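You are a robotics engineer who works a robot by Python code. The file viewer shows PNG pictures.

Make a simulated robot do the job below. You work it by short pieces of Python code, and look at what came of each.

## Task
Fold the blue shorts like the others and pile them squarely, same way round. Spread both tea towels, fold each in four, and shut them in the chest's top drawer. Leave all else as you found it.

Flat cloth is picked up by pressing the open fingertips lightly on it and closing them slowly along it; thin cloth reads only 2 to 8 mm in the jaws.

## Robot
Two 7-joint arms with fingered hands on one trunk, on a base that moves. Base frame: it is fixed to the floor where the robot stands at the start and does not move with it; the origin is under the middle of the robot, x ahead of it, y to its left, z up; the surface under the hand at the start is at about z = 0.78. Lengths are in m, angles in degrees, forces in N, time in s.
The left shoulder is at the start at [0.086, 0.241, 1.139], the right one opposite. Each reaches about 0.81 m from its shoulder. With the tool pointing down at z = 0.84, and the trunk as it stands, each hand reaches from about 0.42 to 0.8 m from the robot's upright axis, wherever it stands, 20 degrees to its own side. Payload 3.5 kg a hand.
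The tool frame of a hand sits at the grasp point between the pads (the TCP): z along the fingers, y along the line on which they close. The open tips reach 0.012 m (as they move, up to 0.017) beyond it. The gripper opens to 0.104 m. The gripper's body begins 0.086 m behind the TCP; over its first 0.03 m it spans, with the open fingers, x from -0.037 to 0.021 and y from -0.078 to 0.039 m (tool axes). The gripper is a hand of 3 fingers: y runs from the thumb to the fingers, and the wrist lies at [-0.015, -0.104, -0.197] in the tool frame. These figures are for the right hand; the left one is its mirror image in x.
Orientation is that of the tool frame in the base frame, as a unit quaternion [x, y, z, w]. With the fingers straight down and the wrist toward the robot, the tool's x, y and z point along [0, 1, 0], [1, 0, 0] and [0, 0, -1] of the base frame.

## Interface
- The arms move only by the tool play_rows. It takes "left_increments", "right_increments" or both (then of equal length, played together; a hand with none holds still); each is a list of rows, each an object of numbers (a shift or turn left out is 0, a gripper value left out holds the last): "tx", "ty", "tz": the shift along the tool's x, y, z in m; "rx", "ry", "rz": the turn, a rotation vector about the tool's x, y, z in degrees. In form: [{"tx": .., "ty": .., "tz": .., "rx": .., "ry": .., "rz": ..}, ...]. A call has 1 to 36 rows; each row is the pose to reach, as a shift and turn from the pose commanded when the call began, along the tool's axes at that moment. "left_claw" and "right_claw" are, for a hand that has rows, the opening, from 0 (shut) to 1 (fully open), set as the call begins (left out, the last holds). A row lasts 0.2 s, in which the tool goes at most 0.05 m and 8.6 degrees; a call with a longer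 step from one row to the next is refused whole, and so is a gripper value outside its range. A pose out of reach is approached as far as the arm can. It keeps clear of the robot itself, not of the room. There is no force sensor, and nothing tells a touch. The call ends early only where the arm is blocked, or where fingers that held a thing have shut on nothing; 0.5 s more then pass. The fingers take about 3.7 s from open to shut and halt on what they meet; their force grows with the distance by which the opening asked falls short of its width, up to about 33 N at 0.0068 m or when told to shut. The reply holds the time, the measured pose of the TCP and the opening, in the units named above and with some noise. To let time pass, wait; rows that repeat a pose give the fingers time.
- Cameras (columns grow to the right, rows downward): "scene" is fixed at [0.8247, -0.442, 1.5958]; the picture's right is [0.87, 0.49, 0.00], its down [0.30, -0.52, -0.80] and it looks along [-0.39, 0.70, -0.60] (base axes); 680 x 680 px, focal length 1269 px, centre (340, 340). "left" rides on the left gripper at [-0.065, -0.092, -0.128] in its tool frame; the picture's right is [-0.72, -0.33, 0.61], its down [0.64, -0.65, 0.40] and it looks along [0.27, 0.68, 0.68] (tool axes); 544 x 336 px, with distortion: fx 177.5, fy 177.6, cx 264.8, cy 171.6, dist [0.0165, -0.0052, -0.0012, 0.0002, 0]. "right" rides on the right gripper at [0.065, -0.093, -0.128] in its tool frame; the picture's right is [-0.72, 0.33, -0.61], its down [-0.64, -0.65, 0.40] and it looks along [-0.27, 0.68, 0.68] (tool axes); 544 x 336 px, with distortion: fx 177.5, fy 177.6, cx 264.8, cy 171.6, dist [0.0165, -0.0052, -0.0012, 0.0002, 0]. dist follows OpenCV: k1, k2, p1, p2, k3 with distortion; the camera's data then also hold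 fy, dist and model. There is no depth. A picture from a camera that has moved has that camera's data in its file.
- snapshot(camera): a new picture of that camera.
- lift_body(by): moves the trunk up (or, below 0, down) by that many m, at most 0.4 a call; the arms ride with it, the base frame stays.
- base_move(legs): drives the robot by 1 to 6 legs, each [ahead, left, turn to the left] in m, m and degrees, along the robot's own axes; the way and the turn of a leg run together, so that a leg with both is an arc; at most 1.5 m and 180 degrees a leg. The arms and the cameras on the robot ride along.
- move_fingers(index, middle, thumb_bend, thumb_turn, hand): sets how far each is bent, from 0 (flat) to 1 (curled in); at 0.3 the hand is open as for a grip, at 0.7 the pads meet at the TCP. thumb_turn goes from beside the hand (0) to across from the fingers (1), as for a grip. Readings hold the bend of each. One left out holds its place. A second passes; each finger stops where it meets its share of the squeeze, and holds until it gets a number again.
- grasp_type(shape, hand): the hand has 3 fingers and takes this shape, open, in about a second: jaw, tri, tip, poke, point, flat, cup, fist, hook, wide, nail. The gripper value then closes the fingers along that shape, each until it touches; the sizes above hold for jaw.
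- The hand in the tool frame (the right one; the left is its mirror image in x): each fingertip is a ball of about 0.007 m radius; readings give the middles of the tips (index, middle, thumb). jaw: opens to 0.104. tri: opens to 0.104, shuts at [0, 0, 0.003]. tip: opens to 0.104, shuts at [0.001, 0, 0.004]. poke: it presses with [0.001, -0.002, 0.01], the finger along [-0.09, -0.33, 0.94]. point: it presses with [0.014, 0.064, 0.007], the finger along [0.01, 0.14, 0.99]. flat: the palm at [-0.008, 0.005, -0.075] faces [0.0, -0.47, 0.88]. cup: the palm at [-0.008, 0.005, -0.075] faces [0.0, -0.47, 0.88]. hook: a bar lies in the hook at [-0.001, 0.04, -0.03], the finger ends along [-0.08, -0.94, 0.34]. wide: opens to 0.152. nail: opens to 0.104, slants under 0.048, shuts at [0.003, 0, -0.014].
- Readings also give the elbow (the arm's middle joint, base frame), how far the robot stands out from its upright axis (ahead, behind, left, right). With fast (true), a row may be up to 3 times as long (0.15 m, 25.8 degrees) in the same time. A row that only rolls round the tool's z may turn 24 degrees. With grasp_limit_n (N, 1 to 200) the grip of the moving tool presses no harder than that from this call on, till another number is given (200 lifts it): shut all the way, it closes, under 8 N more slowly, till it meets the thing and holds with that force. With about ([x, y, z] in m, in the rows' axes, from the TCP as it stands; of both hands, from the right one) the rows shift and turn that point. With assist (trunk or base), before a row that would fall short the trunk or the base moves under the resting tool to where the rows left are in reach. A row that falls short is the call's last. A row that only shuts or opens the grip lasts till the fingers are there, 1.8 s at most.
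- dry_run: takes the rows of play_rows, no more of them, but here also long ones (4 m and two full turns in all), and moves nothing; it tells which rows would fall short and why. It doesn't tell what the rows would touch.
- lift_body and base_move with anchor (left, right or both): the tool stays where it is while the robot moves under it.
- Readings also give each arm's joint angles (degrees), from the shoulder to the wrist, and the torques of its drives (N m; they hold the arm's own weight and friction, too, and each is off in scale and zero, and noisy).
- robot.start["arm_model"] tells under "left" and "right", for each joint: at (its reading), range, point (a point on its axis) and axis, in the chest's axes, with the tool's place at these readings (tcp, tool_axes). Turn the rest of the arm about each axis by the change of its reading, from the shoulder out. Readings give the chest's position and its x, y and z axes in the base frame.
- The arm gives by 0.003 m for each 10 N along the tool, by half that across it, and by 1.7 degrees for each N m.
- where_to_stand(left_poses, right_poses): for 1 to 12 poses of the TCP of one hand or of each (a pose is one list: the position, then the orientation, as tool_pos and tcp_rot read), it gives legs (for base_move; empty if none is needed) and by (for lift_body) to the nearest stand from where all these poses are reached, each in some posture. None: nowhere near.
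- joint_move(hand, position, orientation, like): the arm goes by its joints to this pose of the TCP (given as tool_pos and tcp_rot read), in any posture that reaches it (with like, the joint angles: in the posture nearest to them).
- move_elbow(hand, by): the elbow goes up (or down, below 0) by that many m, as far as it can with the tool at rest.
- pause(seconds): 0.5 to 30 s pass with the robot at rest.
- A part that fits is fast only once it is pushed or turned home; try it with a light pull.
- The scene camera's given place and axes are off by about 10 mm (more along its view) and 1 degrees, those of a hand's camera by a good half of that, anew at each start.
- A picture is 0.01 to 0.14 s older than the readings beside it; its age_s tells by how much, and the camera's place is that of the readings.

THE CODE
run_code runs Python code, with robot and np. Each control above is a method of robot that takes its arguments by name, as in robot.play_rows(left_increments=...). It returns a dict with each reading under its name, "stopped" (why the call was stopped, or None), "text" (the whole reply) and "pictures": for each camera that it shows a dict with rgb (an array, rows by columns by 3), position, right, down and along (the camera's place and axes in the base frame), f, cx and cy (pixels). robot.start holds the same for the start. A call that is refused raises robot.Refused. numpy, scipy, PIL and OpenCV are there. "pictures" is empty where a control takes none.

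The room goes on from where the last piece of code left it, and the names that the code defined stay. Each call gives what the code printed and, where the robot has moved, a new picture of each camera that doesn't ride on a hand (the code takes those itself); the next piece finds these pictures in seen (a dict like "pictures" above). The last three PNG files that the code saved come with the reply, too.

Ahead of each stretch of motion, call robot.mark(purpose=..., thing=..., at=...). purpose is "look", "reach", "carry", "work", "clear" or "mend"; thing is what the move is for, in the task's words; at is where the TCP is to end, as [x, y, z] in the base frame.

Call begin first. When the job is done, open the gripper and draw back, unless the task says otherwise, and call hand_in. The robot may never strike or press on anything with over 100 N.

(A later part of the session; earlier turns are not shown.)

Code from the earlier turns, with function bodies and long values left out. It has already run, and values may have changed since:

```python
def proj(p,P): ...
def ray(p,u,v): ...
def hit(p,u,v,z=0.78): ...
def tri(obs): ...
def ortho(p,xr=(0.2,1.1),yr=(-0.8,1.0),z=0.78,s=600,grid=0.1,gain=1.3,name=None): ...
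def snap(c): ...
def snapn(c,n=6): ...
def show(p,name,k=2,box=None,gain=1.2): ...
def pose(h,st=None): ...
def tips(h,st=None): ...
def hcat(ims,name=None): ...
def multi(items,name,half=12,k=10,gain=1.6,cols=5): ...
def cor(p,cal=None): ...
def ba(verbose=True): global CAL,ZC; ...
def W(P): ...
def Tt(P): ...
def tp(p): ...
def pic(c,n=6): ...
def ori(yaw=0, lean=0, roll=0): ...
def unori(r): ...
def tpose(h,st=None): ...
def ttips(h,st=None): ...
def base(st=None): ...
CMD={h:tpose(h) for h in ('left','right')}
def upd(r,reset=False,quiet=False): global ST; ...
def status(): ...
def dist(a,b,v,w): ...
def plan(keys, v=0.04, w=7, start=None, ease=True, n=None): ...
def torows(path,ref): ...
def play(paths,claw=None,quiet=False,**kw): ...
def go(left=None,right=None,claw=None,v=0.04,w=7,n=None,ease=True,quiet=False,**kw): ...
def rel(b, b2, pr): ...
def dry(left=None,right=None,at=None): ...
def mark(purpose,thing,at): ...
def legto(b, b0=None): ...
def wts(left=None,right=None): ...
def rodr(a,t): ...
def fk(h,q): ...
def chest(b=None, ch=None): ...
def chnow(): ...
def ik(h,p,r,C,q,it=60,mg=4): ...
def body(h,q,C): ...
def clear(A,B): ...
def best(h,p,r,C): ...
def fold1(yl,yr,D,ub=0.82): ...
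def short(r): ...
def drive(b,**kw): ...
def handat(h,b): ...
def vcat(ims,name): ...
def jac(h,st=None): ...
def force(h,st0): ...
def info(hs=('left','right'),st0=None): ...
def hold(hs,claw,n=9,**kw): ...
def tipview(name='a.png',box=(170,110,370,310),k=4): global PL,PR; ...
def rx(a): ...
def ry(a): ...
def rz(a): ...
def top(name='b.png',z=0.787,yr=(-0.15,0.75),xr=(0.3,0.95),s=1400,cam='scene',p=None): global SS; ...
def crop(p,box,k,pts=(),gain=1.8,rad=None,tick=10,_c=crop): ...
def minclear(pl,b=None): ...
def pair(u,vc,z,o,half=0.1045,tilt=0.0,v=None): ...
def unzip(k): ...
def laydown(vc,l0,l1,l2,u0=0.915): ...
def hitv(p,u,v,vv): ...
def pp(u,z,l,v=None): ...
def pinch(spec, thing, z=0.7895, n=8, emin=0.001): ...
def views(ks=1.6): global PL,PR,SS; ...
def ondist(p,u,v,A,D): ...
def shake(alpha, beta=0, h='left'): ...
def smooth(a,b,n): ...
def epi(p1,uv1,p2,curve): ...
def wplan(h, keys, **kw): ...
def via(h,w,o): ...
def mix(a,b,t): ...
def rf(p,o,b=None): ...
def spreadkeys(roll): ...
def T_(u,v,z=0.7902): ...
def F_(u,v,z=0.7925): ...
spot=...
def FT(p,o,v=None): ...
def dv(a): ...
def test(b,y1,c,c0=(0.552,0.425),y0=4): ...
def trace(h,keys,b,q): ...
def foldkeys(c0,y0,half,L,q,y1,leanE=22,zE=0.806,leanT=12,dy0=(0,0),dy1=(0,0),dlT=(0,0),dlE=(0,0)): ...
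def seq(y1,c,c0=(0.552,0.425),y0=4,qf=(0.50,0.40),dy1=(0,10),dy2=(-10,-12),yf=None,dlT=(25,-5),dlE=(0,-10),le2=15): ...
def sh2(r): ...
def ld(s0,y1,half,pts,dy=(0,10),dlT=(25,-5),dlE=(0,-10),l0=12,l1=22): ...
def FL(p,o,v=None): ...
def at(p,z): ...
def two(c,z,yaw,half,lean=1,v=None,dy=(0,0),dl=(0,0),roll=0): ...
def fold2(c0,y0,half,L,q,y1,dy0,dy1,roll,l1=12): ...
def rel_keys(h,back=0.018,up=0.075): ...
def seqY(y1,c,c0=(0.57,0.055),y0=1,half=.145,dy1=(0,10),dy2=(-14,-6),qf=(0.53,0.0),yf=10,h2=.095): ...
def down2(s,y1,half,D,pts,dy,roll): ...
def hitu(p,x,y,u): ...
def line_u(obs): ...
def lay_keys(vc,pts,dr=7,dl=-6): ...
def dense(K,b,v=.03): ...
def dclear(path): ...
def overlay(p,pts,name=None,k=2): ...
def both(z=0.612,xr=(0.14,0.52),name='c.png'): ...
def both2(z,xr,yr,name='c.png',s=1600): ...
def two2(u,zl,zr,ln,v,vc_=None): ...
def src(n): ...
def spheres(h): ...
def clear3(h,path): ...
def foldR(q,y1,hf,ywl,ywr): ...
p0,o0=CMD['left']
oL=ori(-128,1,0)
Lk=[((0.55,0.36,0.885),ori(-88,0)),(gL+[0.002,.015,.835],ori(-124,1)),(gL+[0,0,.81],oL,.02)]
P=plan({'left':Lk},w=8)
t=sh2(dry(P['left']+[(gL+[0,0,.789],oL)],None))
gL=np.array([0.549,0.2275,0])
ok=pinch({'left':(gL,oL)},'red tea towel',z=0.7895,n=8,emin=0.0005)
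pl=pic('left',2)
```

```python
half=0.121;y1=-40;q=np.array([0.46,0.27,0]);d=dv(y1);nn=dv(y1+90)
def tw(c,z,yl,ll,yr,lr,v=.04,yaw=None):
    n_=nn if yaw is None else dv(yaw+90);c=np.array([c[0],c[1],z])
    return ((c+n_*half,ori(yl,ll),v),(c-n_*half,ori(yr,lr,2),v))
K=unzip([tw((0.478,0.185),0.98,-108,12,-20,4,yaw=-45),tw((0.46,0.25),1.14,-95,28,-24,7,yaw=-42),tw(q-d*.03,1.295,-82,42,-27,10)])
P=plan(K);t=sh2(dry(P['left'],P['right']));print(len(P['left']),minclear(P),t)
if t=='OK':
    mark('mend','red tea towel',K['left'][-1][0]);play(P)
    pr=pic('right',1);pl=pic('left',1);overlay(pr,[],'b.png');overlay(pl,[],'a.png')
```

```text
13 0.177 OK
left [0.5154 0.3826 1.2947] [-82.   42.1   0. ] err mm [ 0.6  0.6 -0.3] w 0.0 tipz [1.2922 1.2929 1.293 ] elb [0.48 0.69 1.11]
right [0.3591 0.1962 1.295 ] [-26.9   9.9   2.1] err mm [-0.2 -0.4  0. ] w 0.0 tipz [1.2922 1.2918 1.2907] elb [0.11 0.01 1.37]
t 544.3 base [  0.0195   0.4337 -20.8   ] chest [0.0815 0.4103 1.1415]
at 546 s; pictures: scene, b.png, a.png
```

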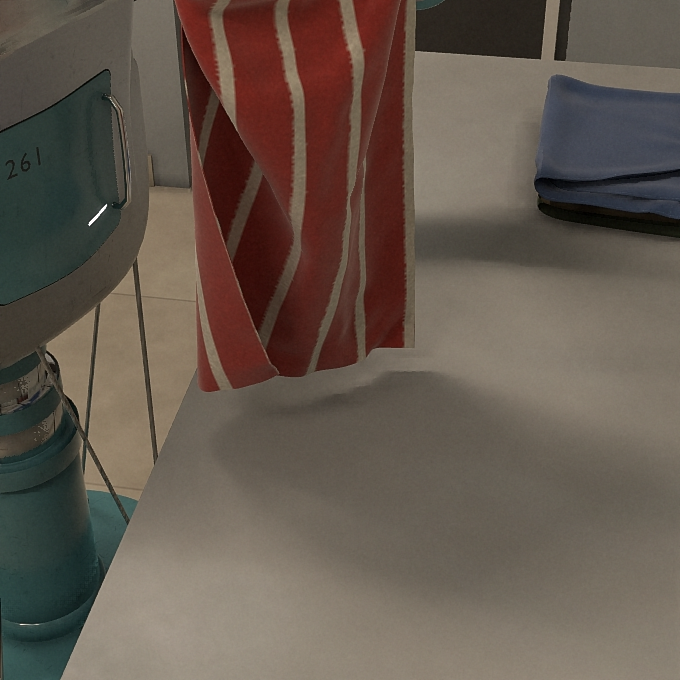

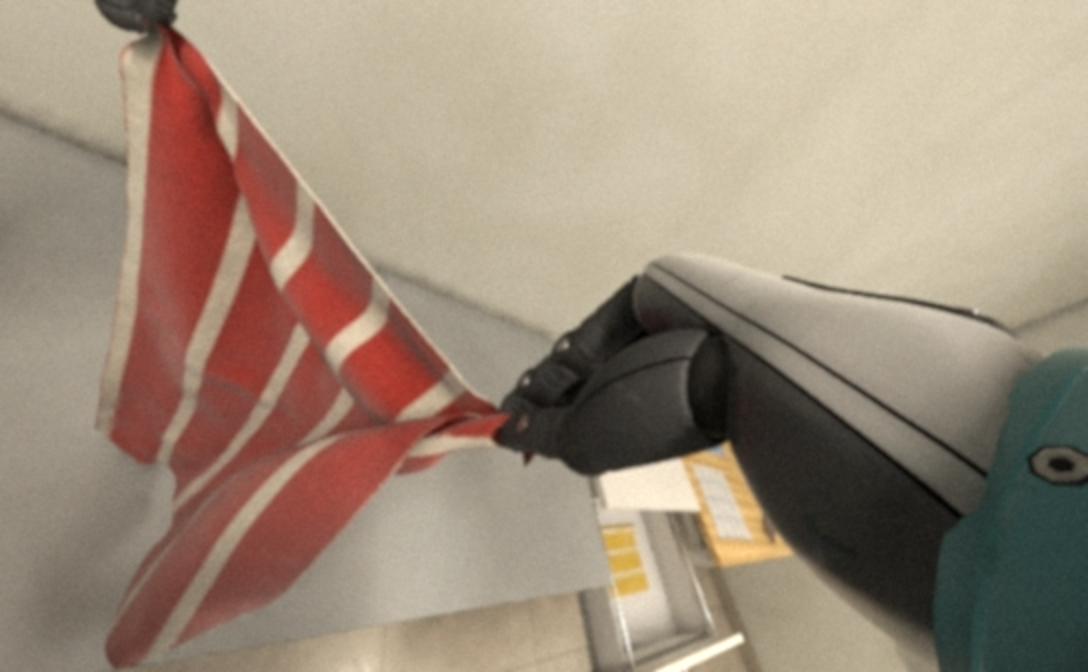

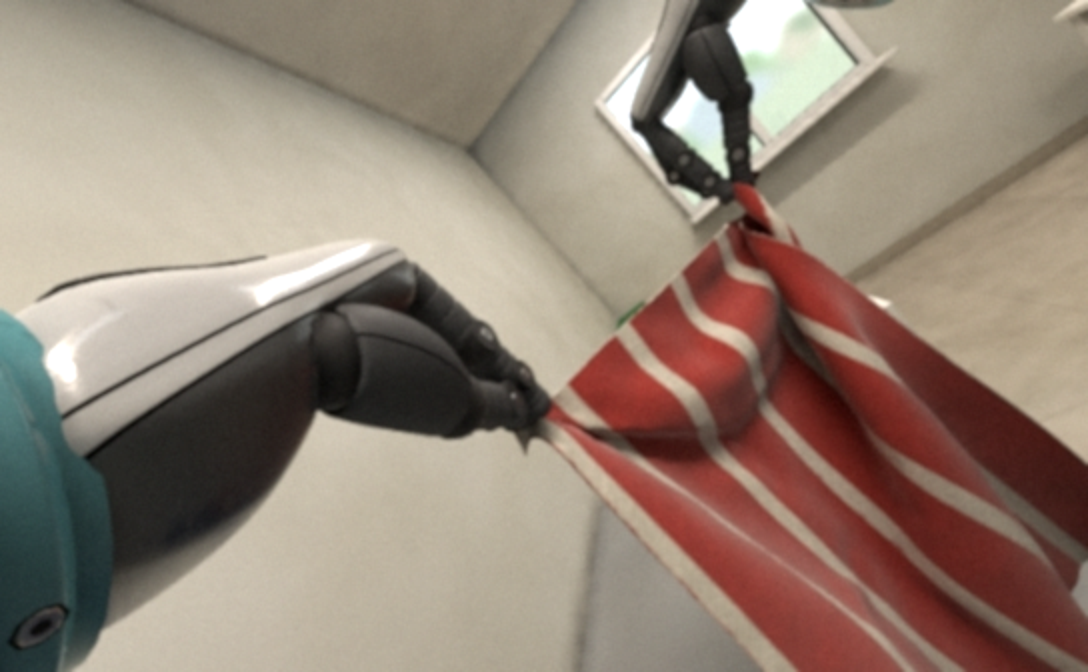

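```python
half=0.131
K=unzip([tw(q-d*.02,1.30,-84,40,-75,4)])
P=plan(K,w=6);t=sh2(dry(P['left'],P['right']));print(len(P['left']),minclear(P),t)
if t=='OK':
    mark('mend','red tea towel',K['right'][-1][0]);play(P);info()
    pr=pic('right',1);pl=pic('left',1);overlay(pr,[],'b.png');overlay(pl,[],'a.png')
```

```text
10 0.138 OK
left [0.529  0.3834 1.2997] [-83.7  39.9   0. ] err mm [ 0.1  0.2 -0.3] w 0.0 tipz [1.2965 1.2977 1.298 ] elb [0.48 0.68 1.12]
right [0.3612 0.1815 1.2995] [-75.    3.9   2.4] err mm [ 0.8 -1.  -0.5] w 0.0 tipz [1.296  1.2956 1.2964] elb [0.11 0.11 1.42]
t 552.2 base [  0.0195   0.4337 -20.8   ] chest [0.0812 0.4104 1.1422]
  left cmdz 1.3000 err [ 0.1  0.2 -0.3] w 0.0 tips [[-3.1, 1.6], [2.5, 4.7], [-0.1, 2.2]] low [1.2895 1.2907 1.291 ] F 
  right cmdz 1.3000 err [ 0.8 -1.  -0.5] w 0.0 tips [[2.9, 4.0], [1.3, 3.5], [-6.7, 2.7]] low [1.289  1.2886 1.2894] F
at 553 s; pictures: scene, b.png, a.png
```

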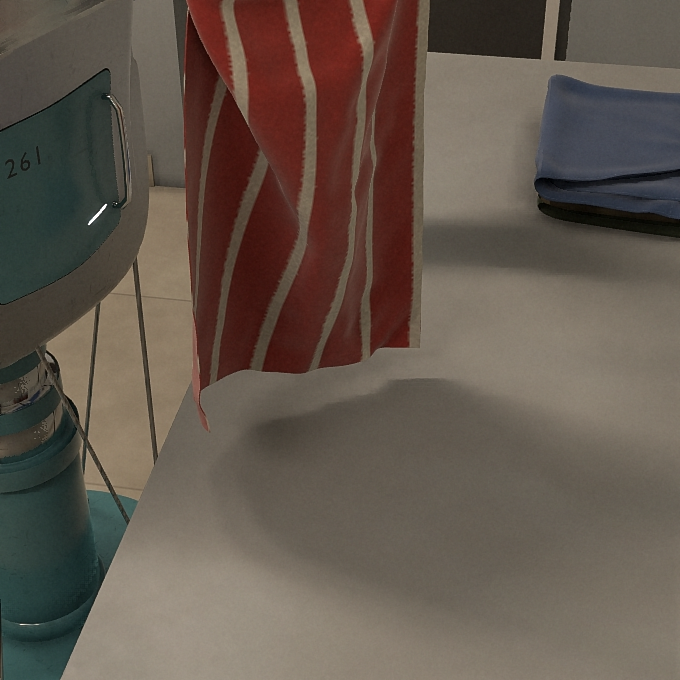

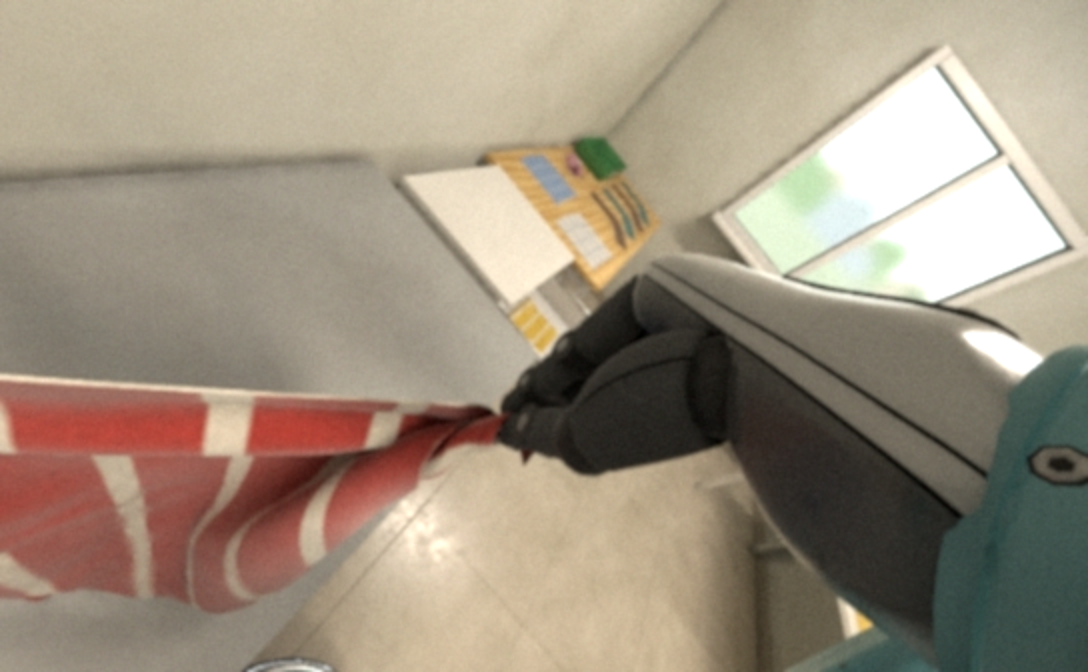

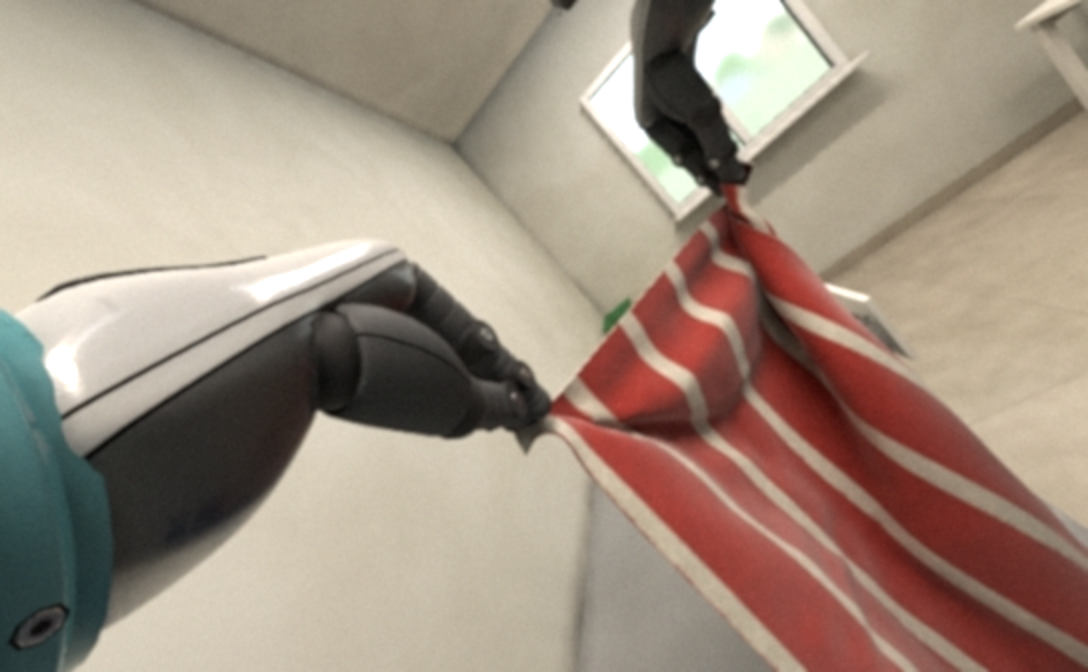

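```python
for yr in (-125,-115,-105):
    K=unzip([tw(q-d*.0,1.29,-84,38,yr,0)])
    P=plan(K,w=7);t=sh2(dry(P['left'],P['right']))
    K2=unzip([tw(q+d*.05,1.245,-82,38,yr,0),tw(q+d*.15,1.15,-78,36,yr+10,4),tw(q+d*.25,1.02,-72,30,yr+25,8),tw(q+d*.29,0.87,-68,24,yr+35,10)])
    P2=plan(K2,start={h:P[h][-1] for h in P})
    t2=sh2(dry(P['left']+P2['left'],P['right']+P2['right']));print(yr,len(P['left']),minclear(P),t,'|',t2)
    if t=='OK':break
```

```text
-125 9 0.131 r row 2, 3, 4, 5, 6, 7, 8, 9 (row 2: joint 1, 6 at its end (1 is at the shoulder); short by 0.002 m and 7.0 deg | l row 22, 23, 24 (row 22: the arm is stretched; short by 0.029 m and 1.0 degrees || r row 2, 3, 4, 5, 6, 7, 8, 9, 10, 11, 12 (row 2: joint 1, 6 at its end (1 is at the shoulder); short by 0.002 m
-115 8 0.132 r row 2, 3, 4, 5, 6, 7, 8 (row 2: joint 1, 6 at its end (1 is at the shoulder); short by 0.002 m and 6.0 degree | l row 21, 22, 23 (row 21: the arm is stretched; short by 0.029 m and 1.0 degrees || r row 2, 3, 4, 5, 6, 7, 8, 9 (row 2: joint 1, 6 at its end (1 is at the shoulder); short by 0.002 m and 6.0 deg
-105 6 0.134 r row 2, 3, 4, 5, 6 (row 2: joint 1, 6 at its end (1 is at the shoulder); short by 0.003 m and 7.0 degrees | l row 19, 20, 21 (row 19: the arm is stretched; short by 0.029 m and 1.0 degrees || r row 2, 3, 4, 5, 6, 7 (row 2: joint 1, 6 at its end (1 is at the shoulder); short by 0.003 m and 7.0 degrees
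at 553 s; pictures: scene
```

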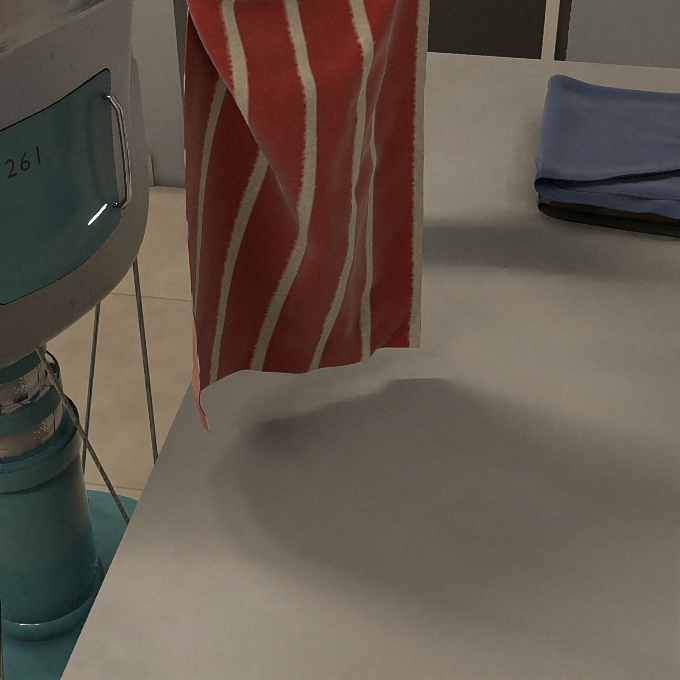

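```python
K=unzip([tw(q+d*.02,1.27,-82,40,-72,4,v=.025),tw(q+d*.09,1.225,-80,40,-68,6,v=.03),tw(q+d*.17,1.14,-76,38,-62,9,v=.035),tw(q+d*.245,1.02,-68,34,-55,12,v=.035)])
P=plan(K);t=sh2(dry(P['left'],P['right']));print(len(P['left']),minclear(P),t)
if t=='OK':
    mark('mend','red tea towel',K['right'][-1][0]);play(P)
    pr=pic('right',2);pl=pic('left',2);overlay(pr,[],'b.png');overlay(pl,[],'c.png');top('a.png',yr=(-0.05,0.55),xr=(0.28,0.8),s=1500,z=.782);
```

```text
14 0.139 OK
left [0.7316 0.2129 1.0193] [-68.1  34.3  -0.2] err mm [-0.3  0.  -0.7] w 0.0 tipz [1.0162 1.0168 1.0179] elb [0.46 0.56 1.03]
right [0.5634 0.0108 1.0196] [-55.4  11.9   2. ] err mm [-0.1 -1.3 -0.4] w 0.0 tipz [1.0167 1.0161 1.0157] elb [0.22 0.   1.27]
t 556.6 base [  0.0195   0.4337 -20.8   ] chest [0.081  0.4105 1.1426]
at 558 s; pictures: scene, b.png, c.png, a.png
```

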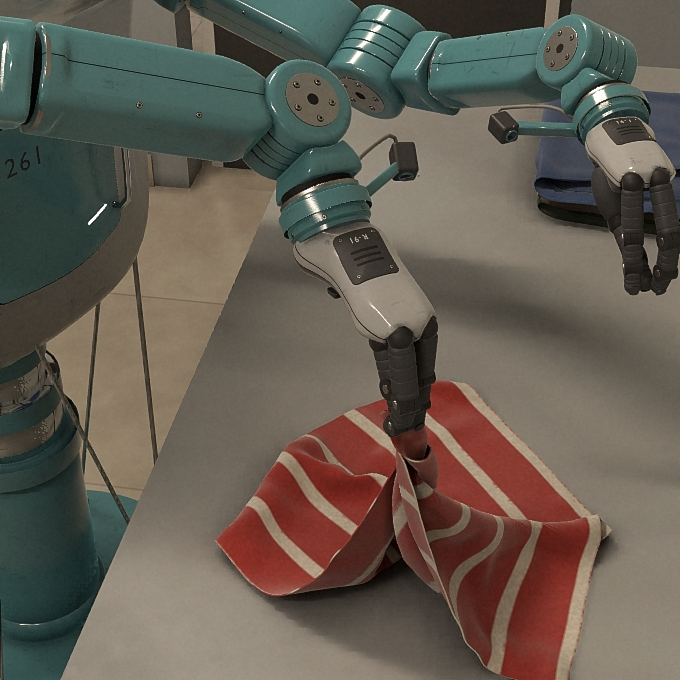

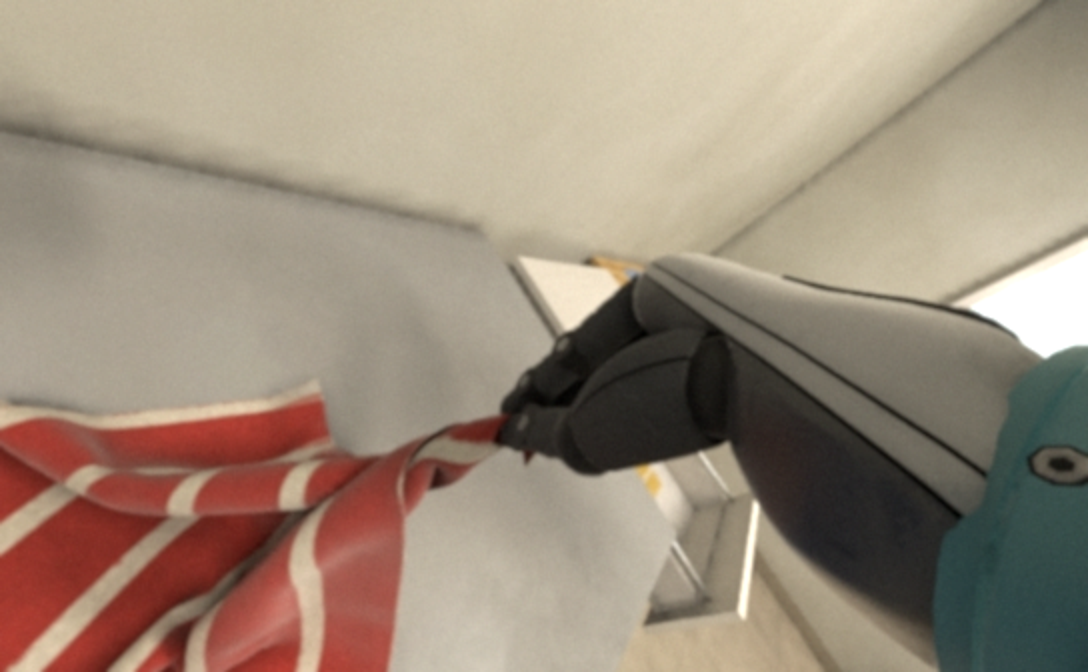

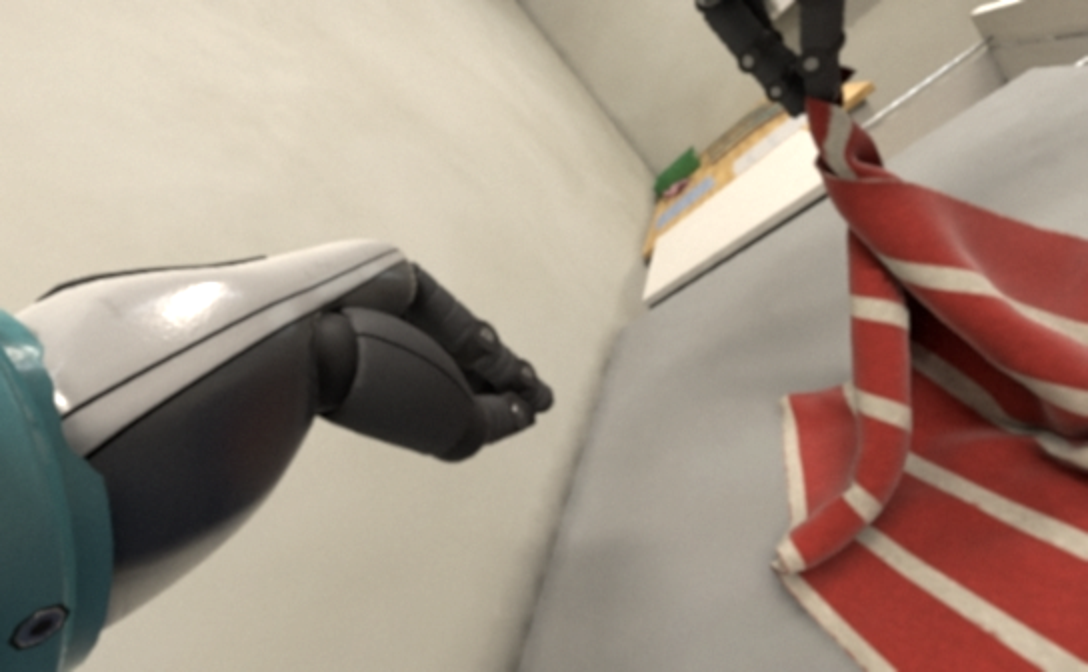

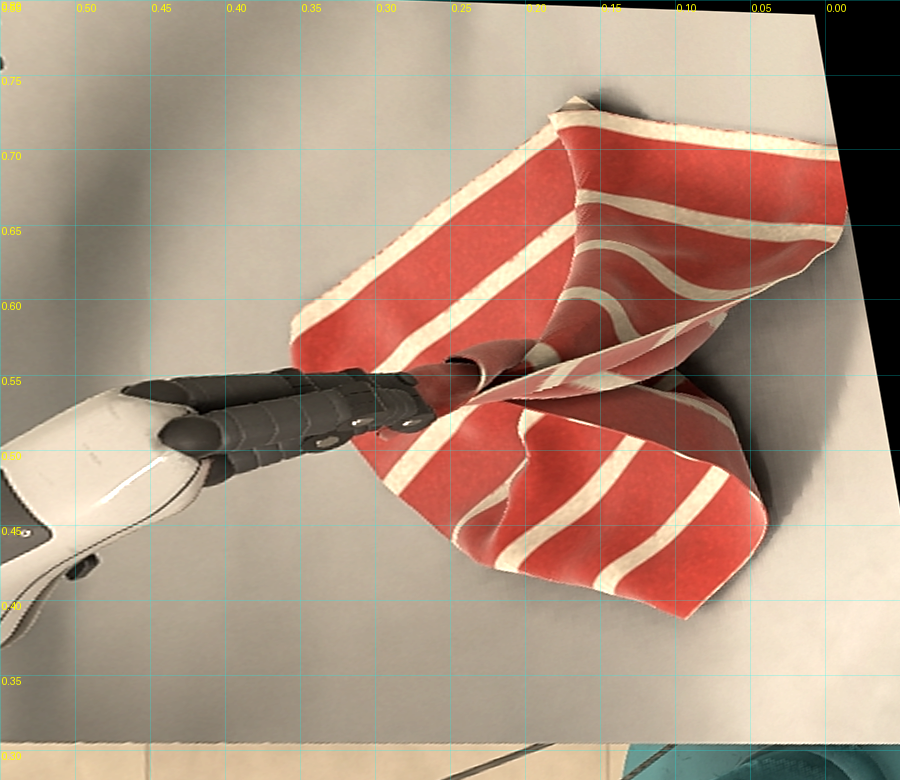

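```python
pR0=np.array([0.585,-0.075,0.83]);oR0=ori(-55,10,2)
Rk=[((0.578,-0.04,0.93),ori(-55,11,2)),(pR0,oR0,.03)]
Lk=[((0.66,0.29,0.99),ori(-58,22)),((0.585,0.36,0.93),ori(-48,8))]
P=plan({'left':Lk,'right':Rk},v=.035);t=sh2(dry(P['left'],P['right']));print(len(P['left']),minclear(P),t)
if t=='OK':
    mark('mend','red tea towel',pR0);play(P,claw={'left':.45},quiet=True)
    P=plan({'right':[(pR0+[0,0,.004],oR0,.001),(pR0+[-.02,.01,.075],ori(-50,6,2),.025)]},ease=False)
    print(sh2(dry(None,P['right'])));play(P,claw={'right':.45})
    pr=pic('right',3);pl=pic('left',3);S=pic('scene',3);overlay(pr,[],'b.png');overlay(pl,[],'c.png')
    hcat([top(None,p=p,yr=(0.0,0.45),xr=(0.33,0.78),s=1500,z=.782) for p in (S,pl)],'a.png')
```

```text
9 0.138 OK
OK
left [0.585  0.3602 0.9298] [-48.3   8.2  -0.1] err mm [-0.   0.2 -0.2] w 0.0462 tipz [0.9299 0.9303 0.9225] elb [0.43 0.7  0.97]
right [ 0.565  -0.0651  0.9053] [-50.3   6.2   2.1] err mm [-0.  -0.1  0.3] w 0.0465 tipz [0.9051 0.9038 0.8993] elb [ 0.21 -0.04  1.19]
t 563.0 base [  0.0195   0.4338 -20.8   ] chest [0.081  0.4105 1.1425]
at 563 s; pictures: scene, b.png, c.png, a.png
```

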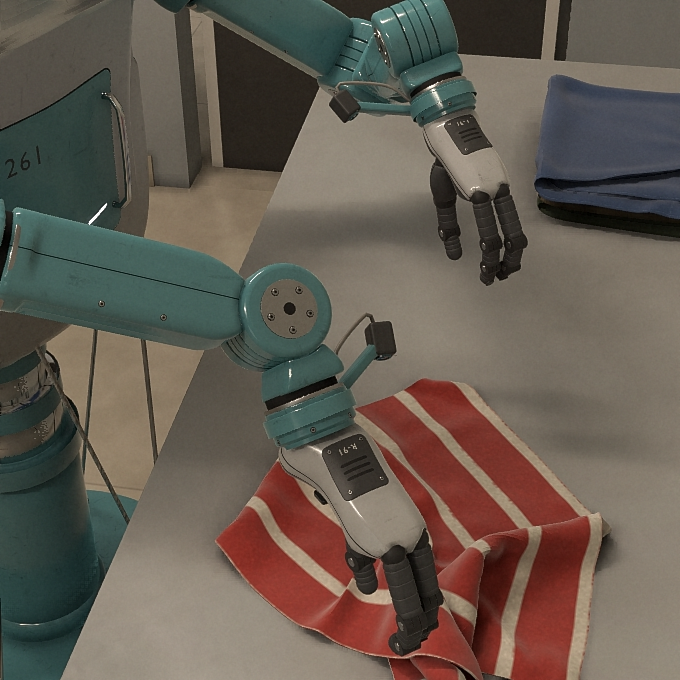

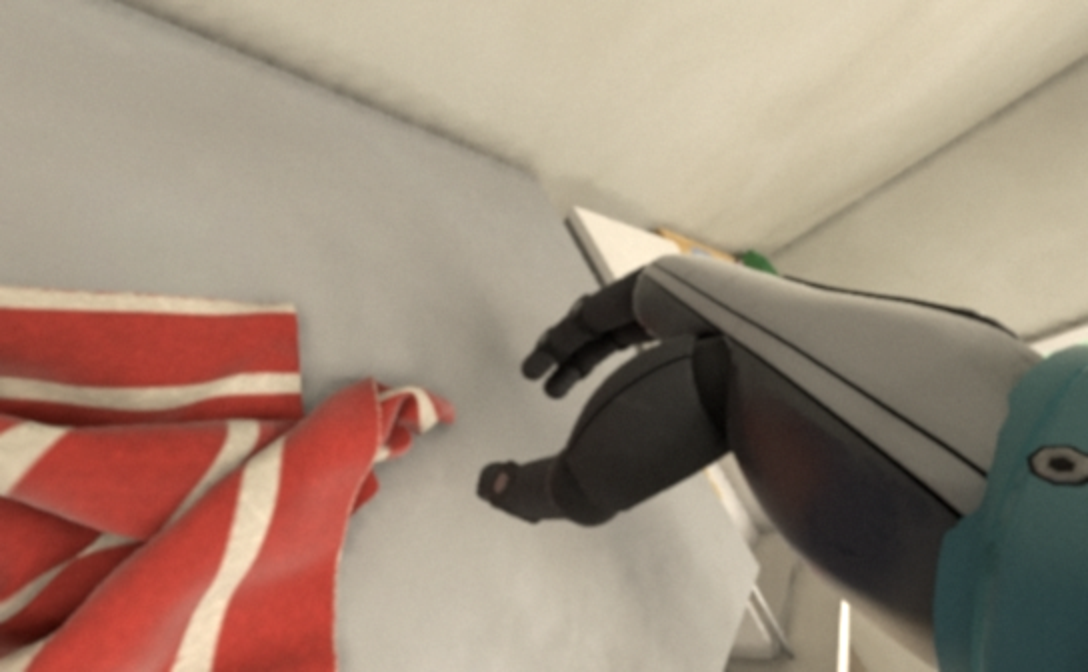

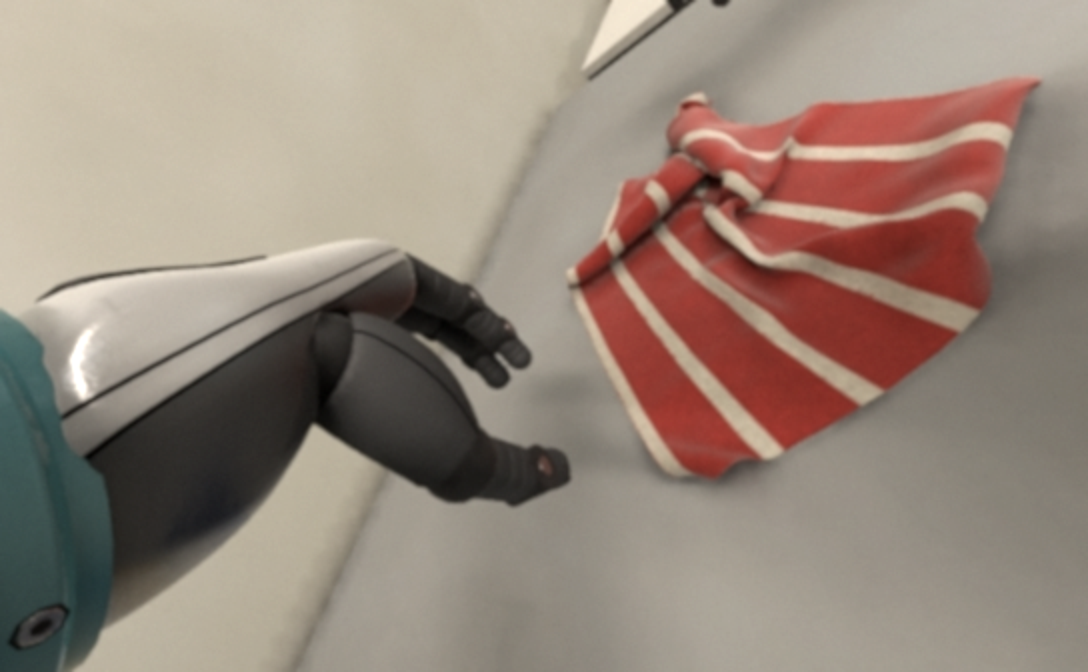

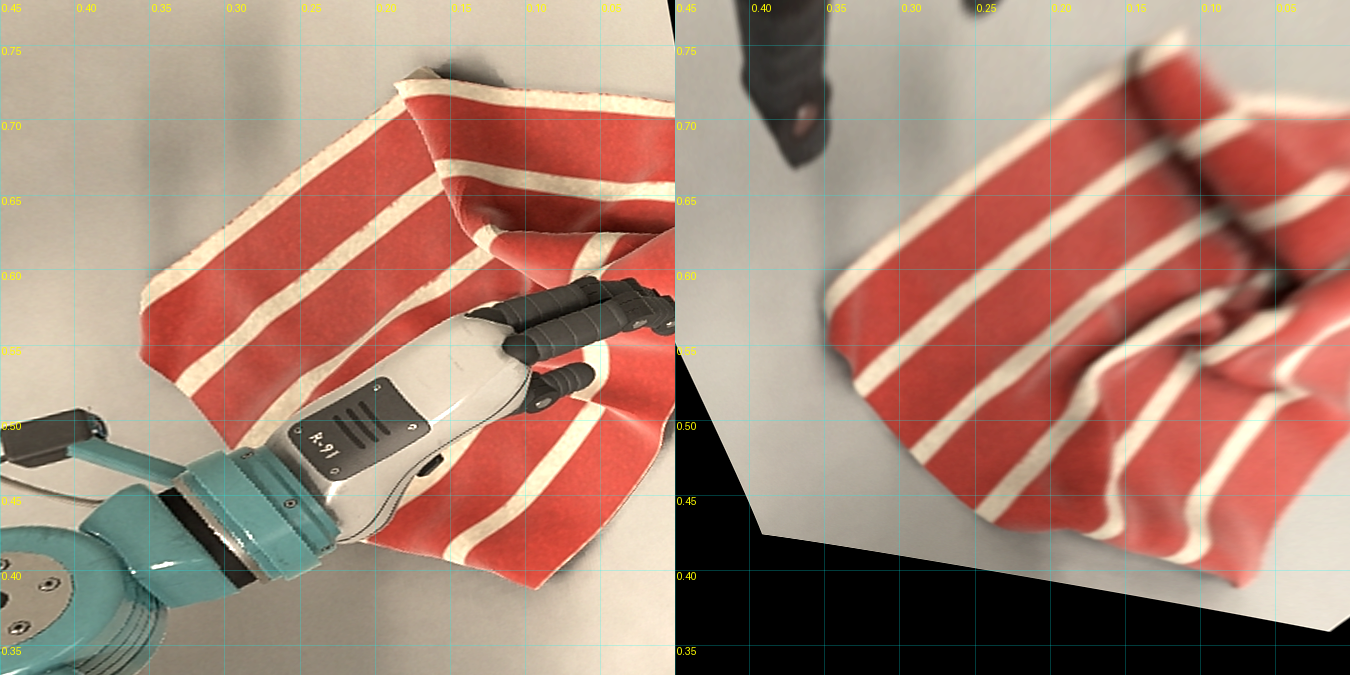

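```python
gL=np.array([0.550,0.316,0]);gR=np.array([0.438,0.121,0]);oL=ori(-40,0.5,0);oR=ori(-28,0.5,0)
Lk=[(gL+[.012,.015,.865],ori(-43,3)),(gL+[0,0,.818],oL,.02)];Rk=[((0.475,0.06,0.885),ori(-36,2,1)),(gR+[0,0,.822],oR,.025)]
P=plan({'left':Lk,'right':Rk},v=.04);t=sh2(dry(P['left']+[(gL+[0,0,.789],oL)],P['right']+[(gR+[0,0,.789],oR)]));print(len(P['left']),minclear(P),t)
if t=='OK':
    mark('mend','red tea towel',gR+[0,0,.789]);play(P,claw={'left':.45,'right':.45})
    pr=pic('right',3);pl=pic('left',3);hcat([spot(pl,'left',z=.783,r=.075),spot(pr,'right',z=.79,r=.075)],'a.png');overlay(pr,[],'b.png')
```

```text
11 0.066 OK
left [0.5499 0.316  0.8172] [-39.9   0.8  -0.1] err mm [-0.1 -0.  -0.8] w 0.0462 tipz [0.8135 0.8138 0.814 ] elb [0.4  0.65 0.92]
right [0.439  0.121  0.8217] [-28.2   0.6   0.2] err mm [ 1.   0.  -0.3] w 0.0465 tipz [0.8184 0.8176 0.8188] elb [ 0.22 -0.05  1.17]
t 565.5 base [  0.0195   0.4337 -20.8   ] chest [0.081  0.4106 1.1424]
at 566 s; pictures: scene, a.png, b.png
```

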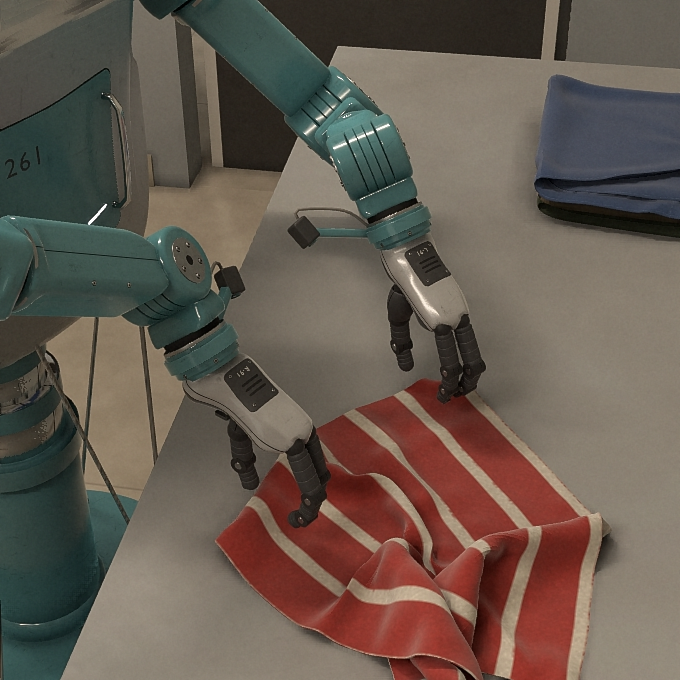

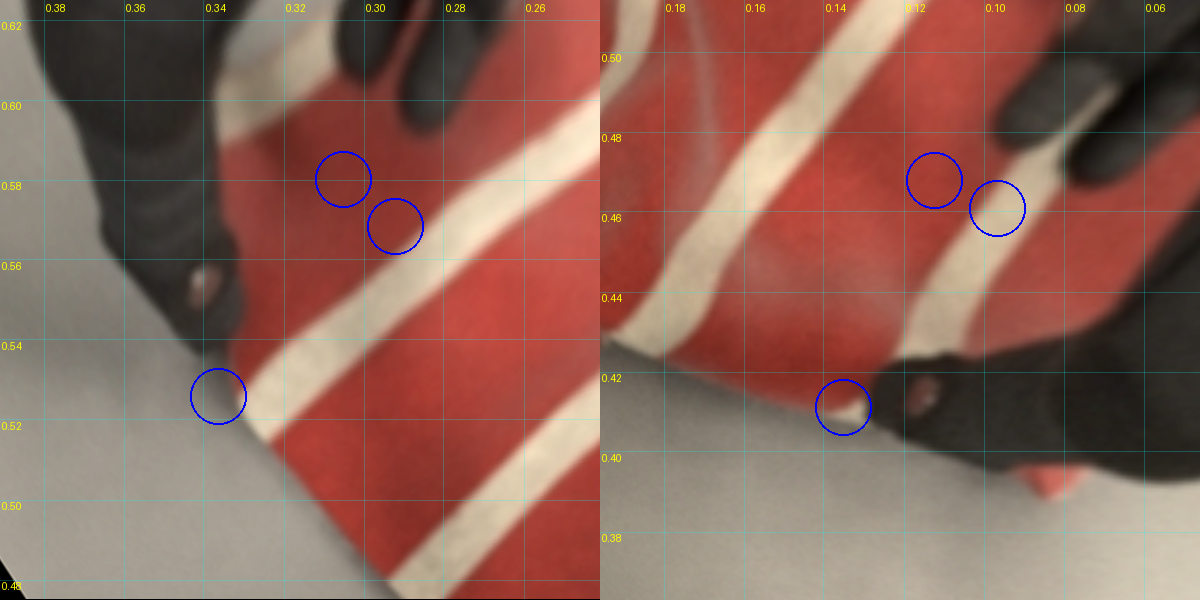

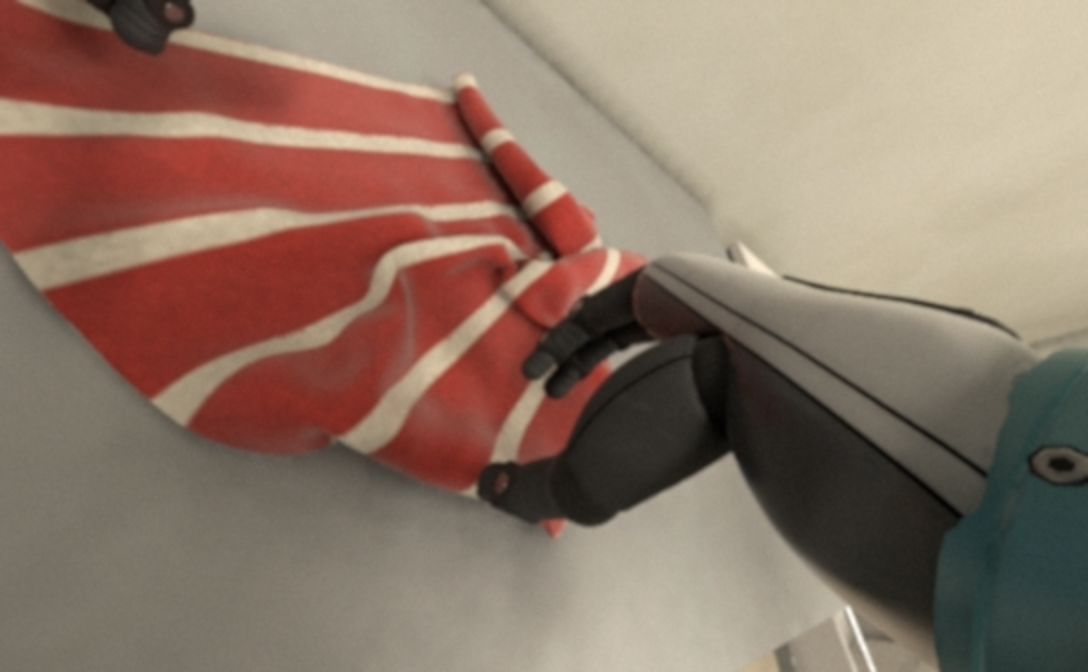

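```python
gL=gL+dv(-40)*.007;gR=gR+dv(-28)*.001
ok=pinch({'left':(gL,oL),'right':(gR,oR)},'red tea towel',z=0.7897,n=9,emin=0.0005);print(ok)
if ok:
    mark('mend','red tea towel',gR+[0,0,.87])
    go([(gL+[0,0,.81],oL,.01),(gL+[0,.003,.87],ori(-42,4),.025)],[(gR+[0,0,.81],oR,.01),(gR+[-.005,-.003,.87],ori(-30,2),.025)]);info()
pr=pic('right',2);pl=pic('left',2);overlay(pl,[],'c.png');overlay(pr,[],'b.png')
```

```text
left cmdz 0.7897 err [-0.1 -0.5  2.4] w 0.0467 tips [[29.5, 4.1], [30.1, 4.1], [-32.3, 2.8]] low [0.7814 0.7814 0.7819] F 
  right cmdz 0.7897 err [1.6 0.1 3. ] w 0.0467 tips [[29.6, 3.6], [29.4, 4.2], [-31.2, 2.6]] low [0.7825 0.7819 0.7827] F 
  left cmdz 0.7897 err [-0.3 -0.6  2.5] w 0.0 tips [[1.1, 3.8], [-1.2, 2.7], [-11.0, 4.6]] low [0.7814 0.7824 0.7804] F 
  right cmdz 0.7897 err [1.8 0.3 3.2] w 0.0 tips [[2.4, 3.0], [2.8, 4.2], [-9.9, 2.4]] low [0.783  0.7817 0.7833] F 
True
left [0.5555 0.3151 0.8698] [-42.1   3.9  -0.1] err mm [ 0.1  0.6 -0.2] w 0.0 tipz [0.8658 0.8663 0.8663] elb [0.41 0.65 0.94]
right [0.4348 0.1174 0.8701] [-30.    1.9   0.2] err mm [ 0.9 -0.1  0.1] w 0.0 tipz [0.8672 0.866  0.8674] elb [ 0.2  -0.05  1.2 ]
t 573.2 base [  0.0195   0.4338 -20.8   ] chest [0.0805 0.4108 1.1441]
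  left cmdz 0.8700 err [ 0.1  0.6 -0.2] w 0.0 tips [[1.0, 4.1], [-1.9, 3.4], [-8.7, 2.9]] low [0.8588 0.8593 0.8593] F 
  right cmdz 0.8700 err [ 0.9 -0.1  0.1] w 0.0 tips [[2.4, 3.0], [3.9, 4.2], [-9.9, 2.4]] low [0.8602 0.859  0.8604] F
at 574 s; pictures: scene, c.png, b.png
```

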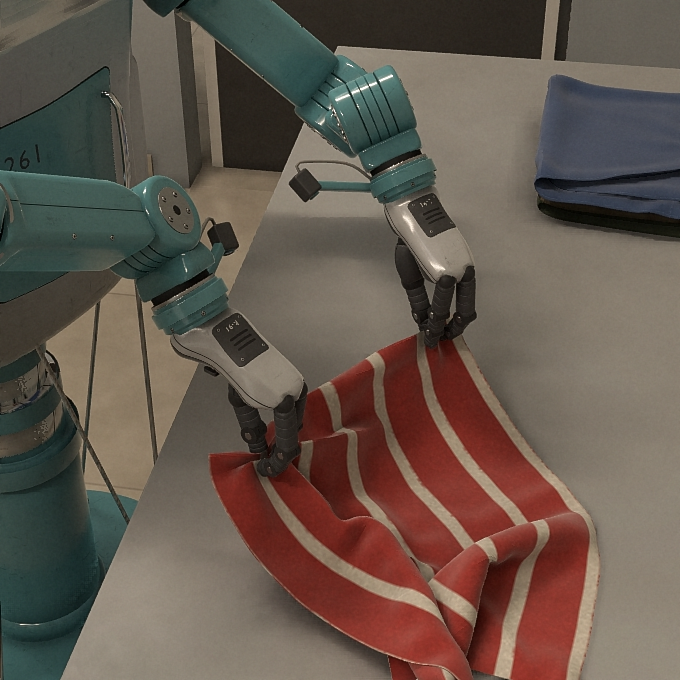

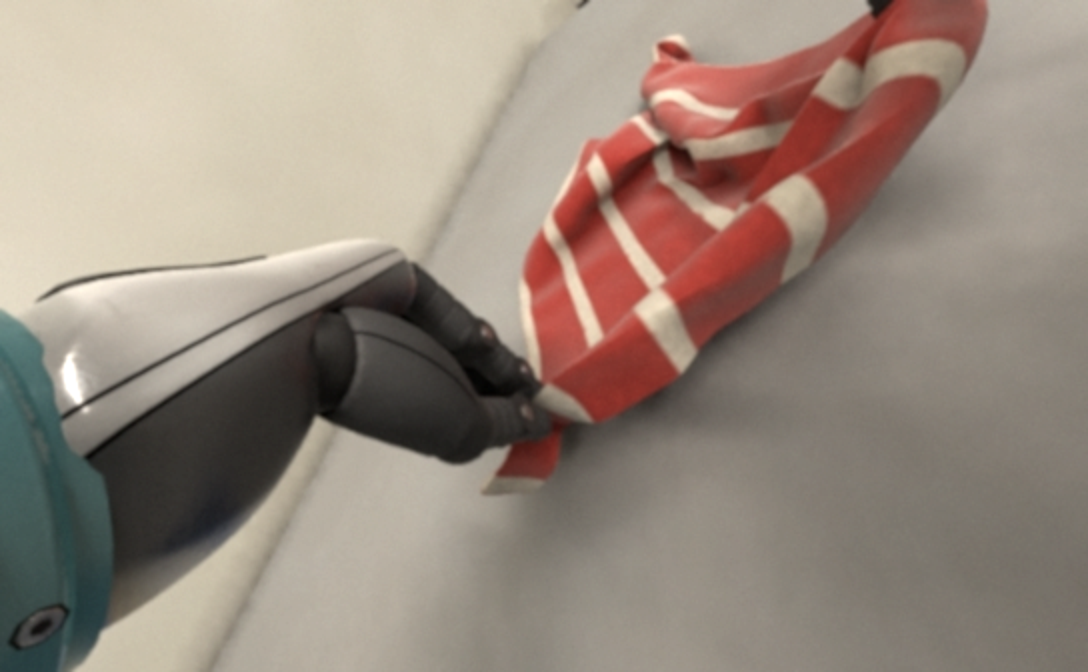

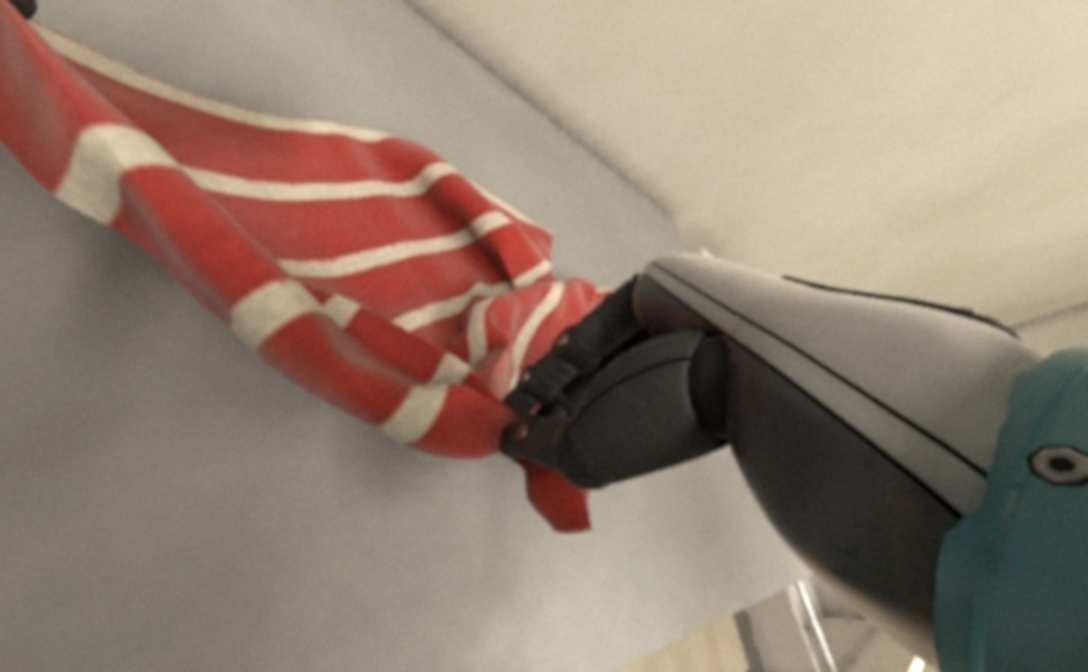

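```python
half=0.1195
K=unzip([tw((0.495,0.215),1.0,-46,14,-32,5,yaw=-34),tw((0.485,0.235),1.14,-48,26,-33,8,yaw=-37),tw(q+d*.0,1.275,-50,36,-34,10)])
P=plan(K);t=sh2(dry(P['left'],P['right']));print(len(P['left']),minclear(P),t)
if t=='OK':
    mark('mend','red tea towel',K['left'][-1][0]);play(P);info()
    pr=pic('right',1);pl=pic('left',1);overlay(pr,[],'b.png');overlay(pl,[],'a.png')
```

```text
12 0.078 OK
left [0.537  0.362  1.2745] [-50.1  35.8  -0.2] err mm [ 0.2  0.5 -0.5] w 0.0 tipz [1.2723 1.2706 1.2671] elb [0.49 0.64 1.13]
right [0.3827 0.1774 1.2751] [-33.8   9.8   2.3] err mm [-0.5 -1.1  0.1] w 0.0 tipz [1.2728 1.2712 1.2707] elb [0.11 0.01 1.37]
t 576.7 base [  0.0195   0.4337 -20.8   ] chest [0.0808 0.4105 1.1432]
  left cmdz 1.2750 err [ 0.2  0.5 -0.5] w 0.0 tips [[-0.4, 2.4], [-1.9, 3.4], [-8.7, 2.9]] low [1.2653 1.2636 1.2601] F 
  right cmdz 1.2750 err [-0.5 -1.1  0.1] w 0.0 tips [[2.4, 3.0], [3.9, 4.2], [-10.5, 2.6]] low [1.2658 1.2642 1.2637] F
at 578 s; pictures: scene, b.png, a.png
```

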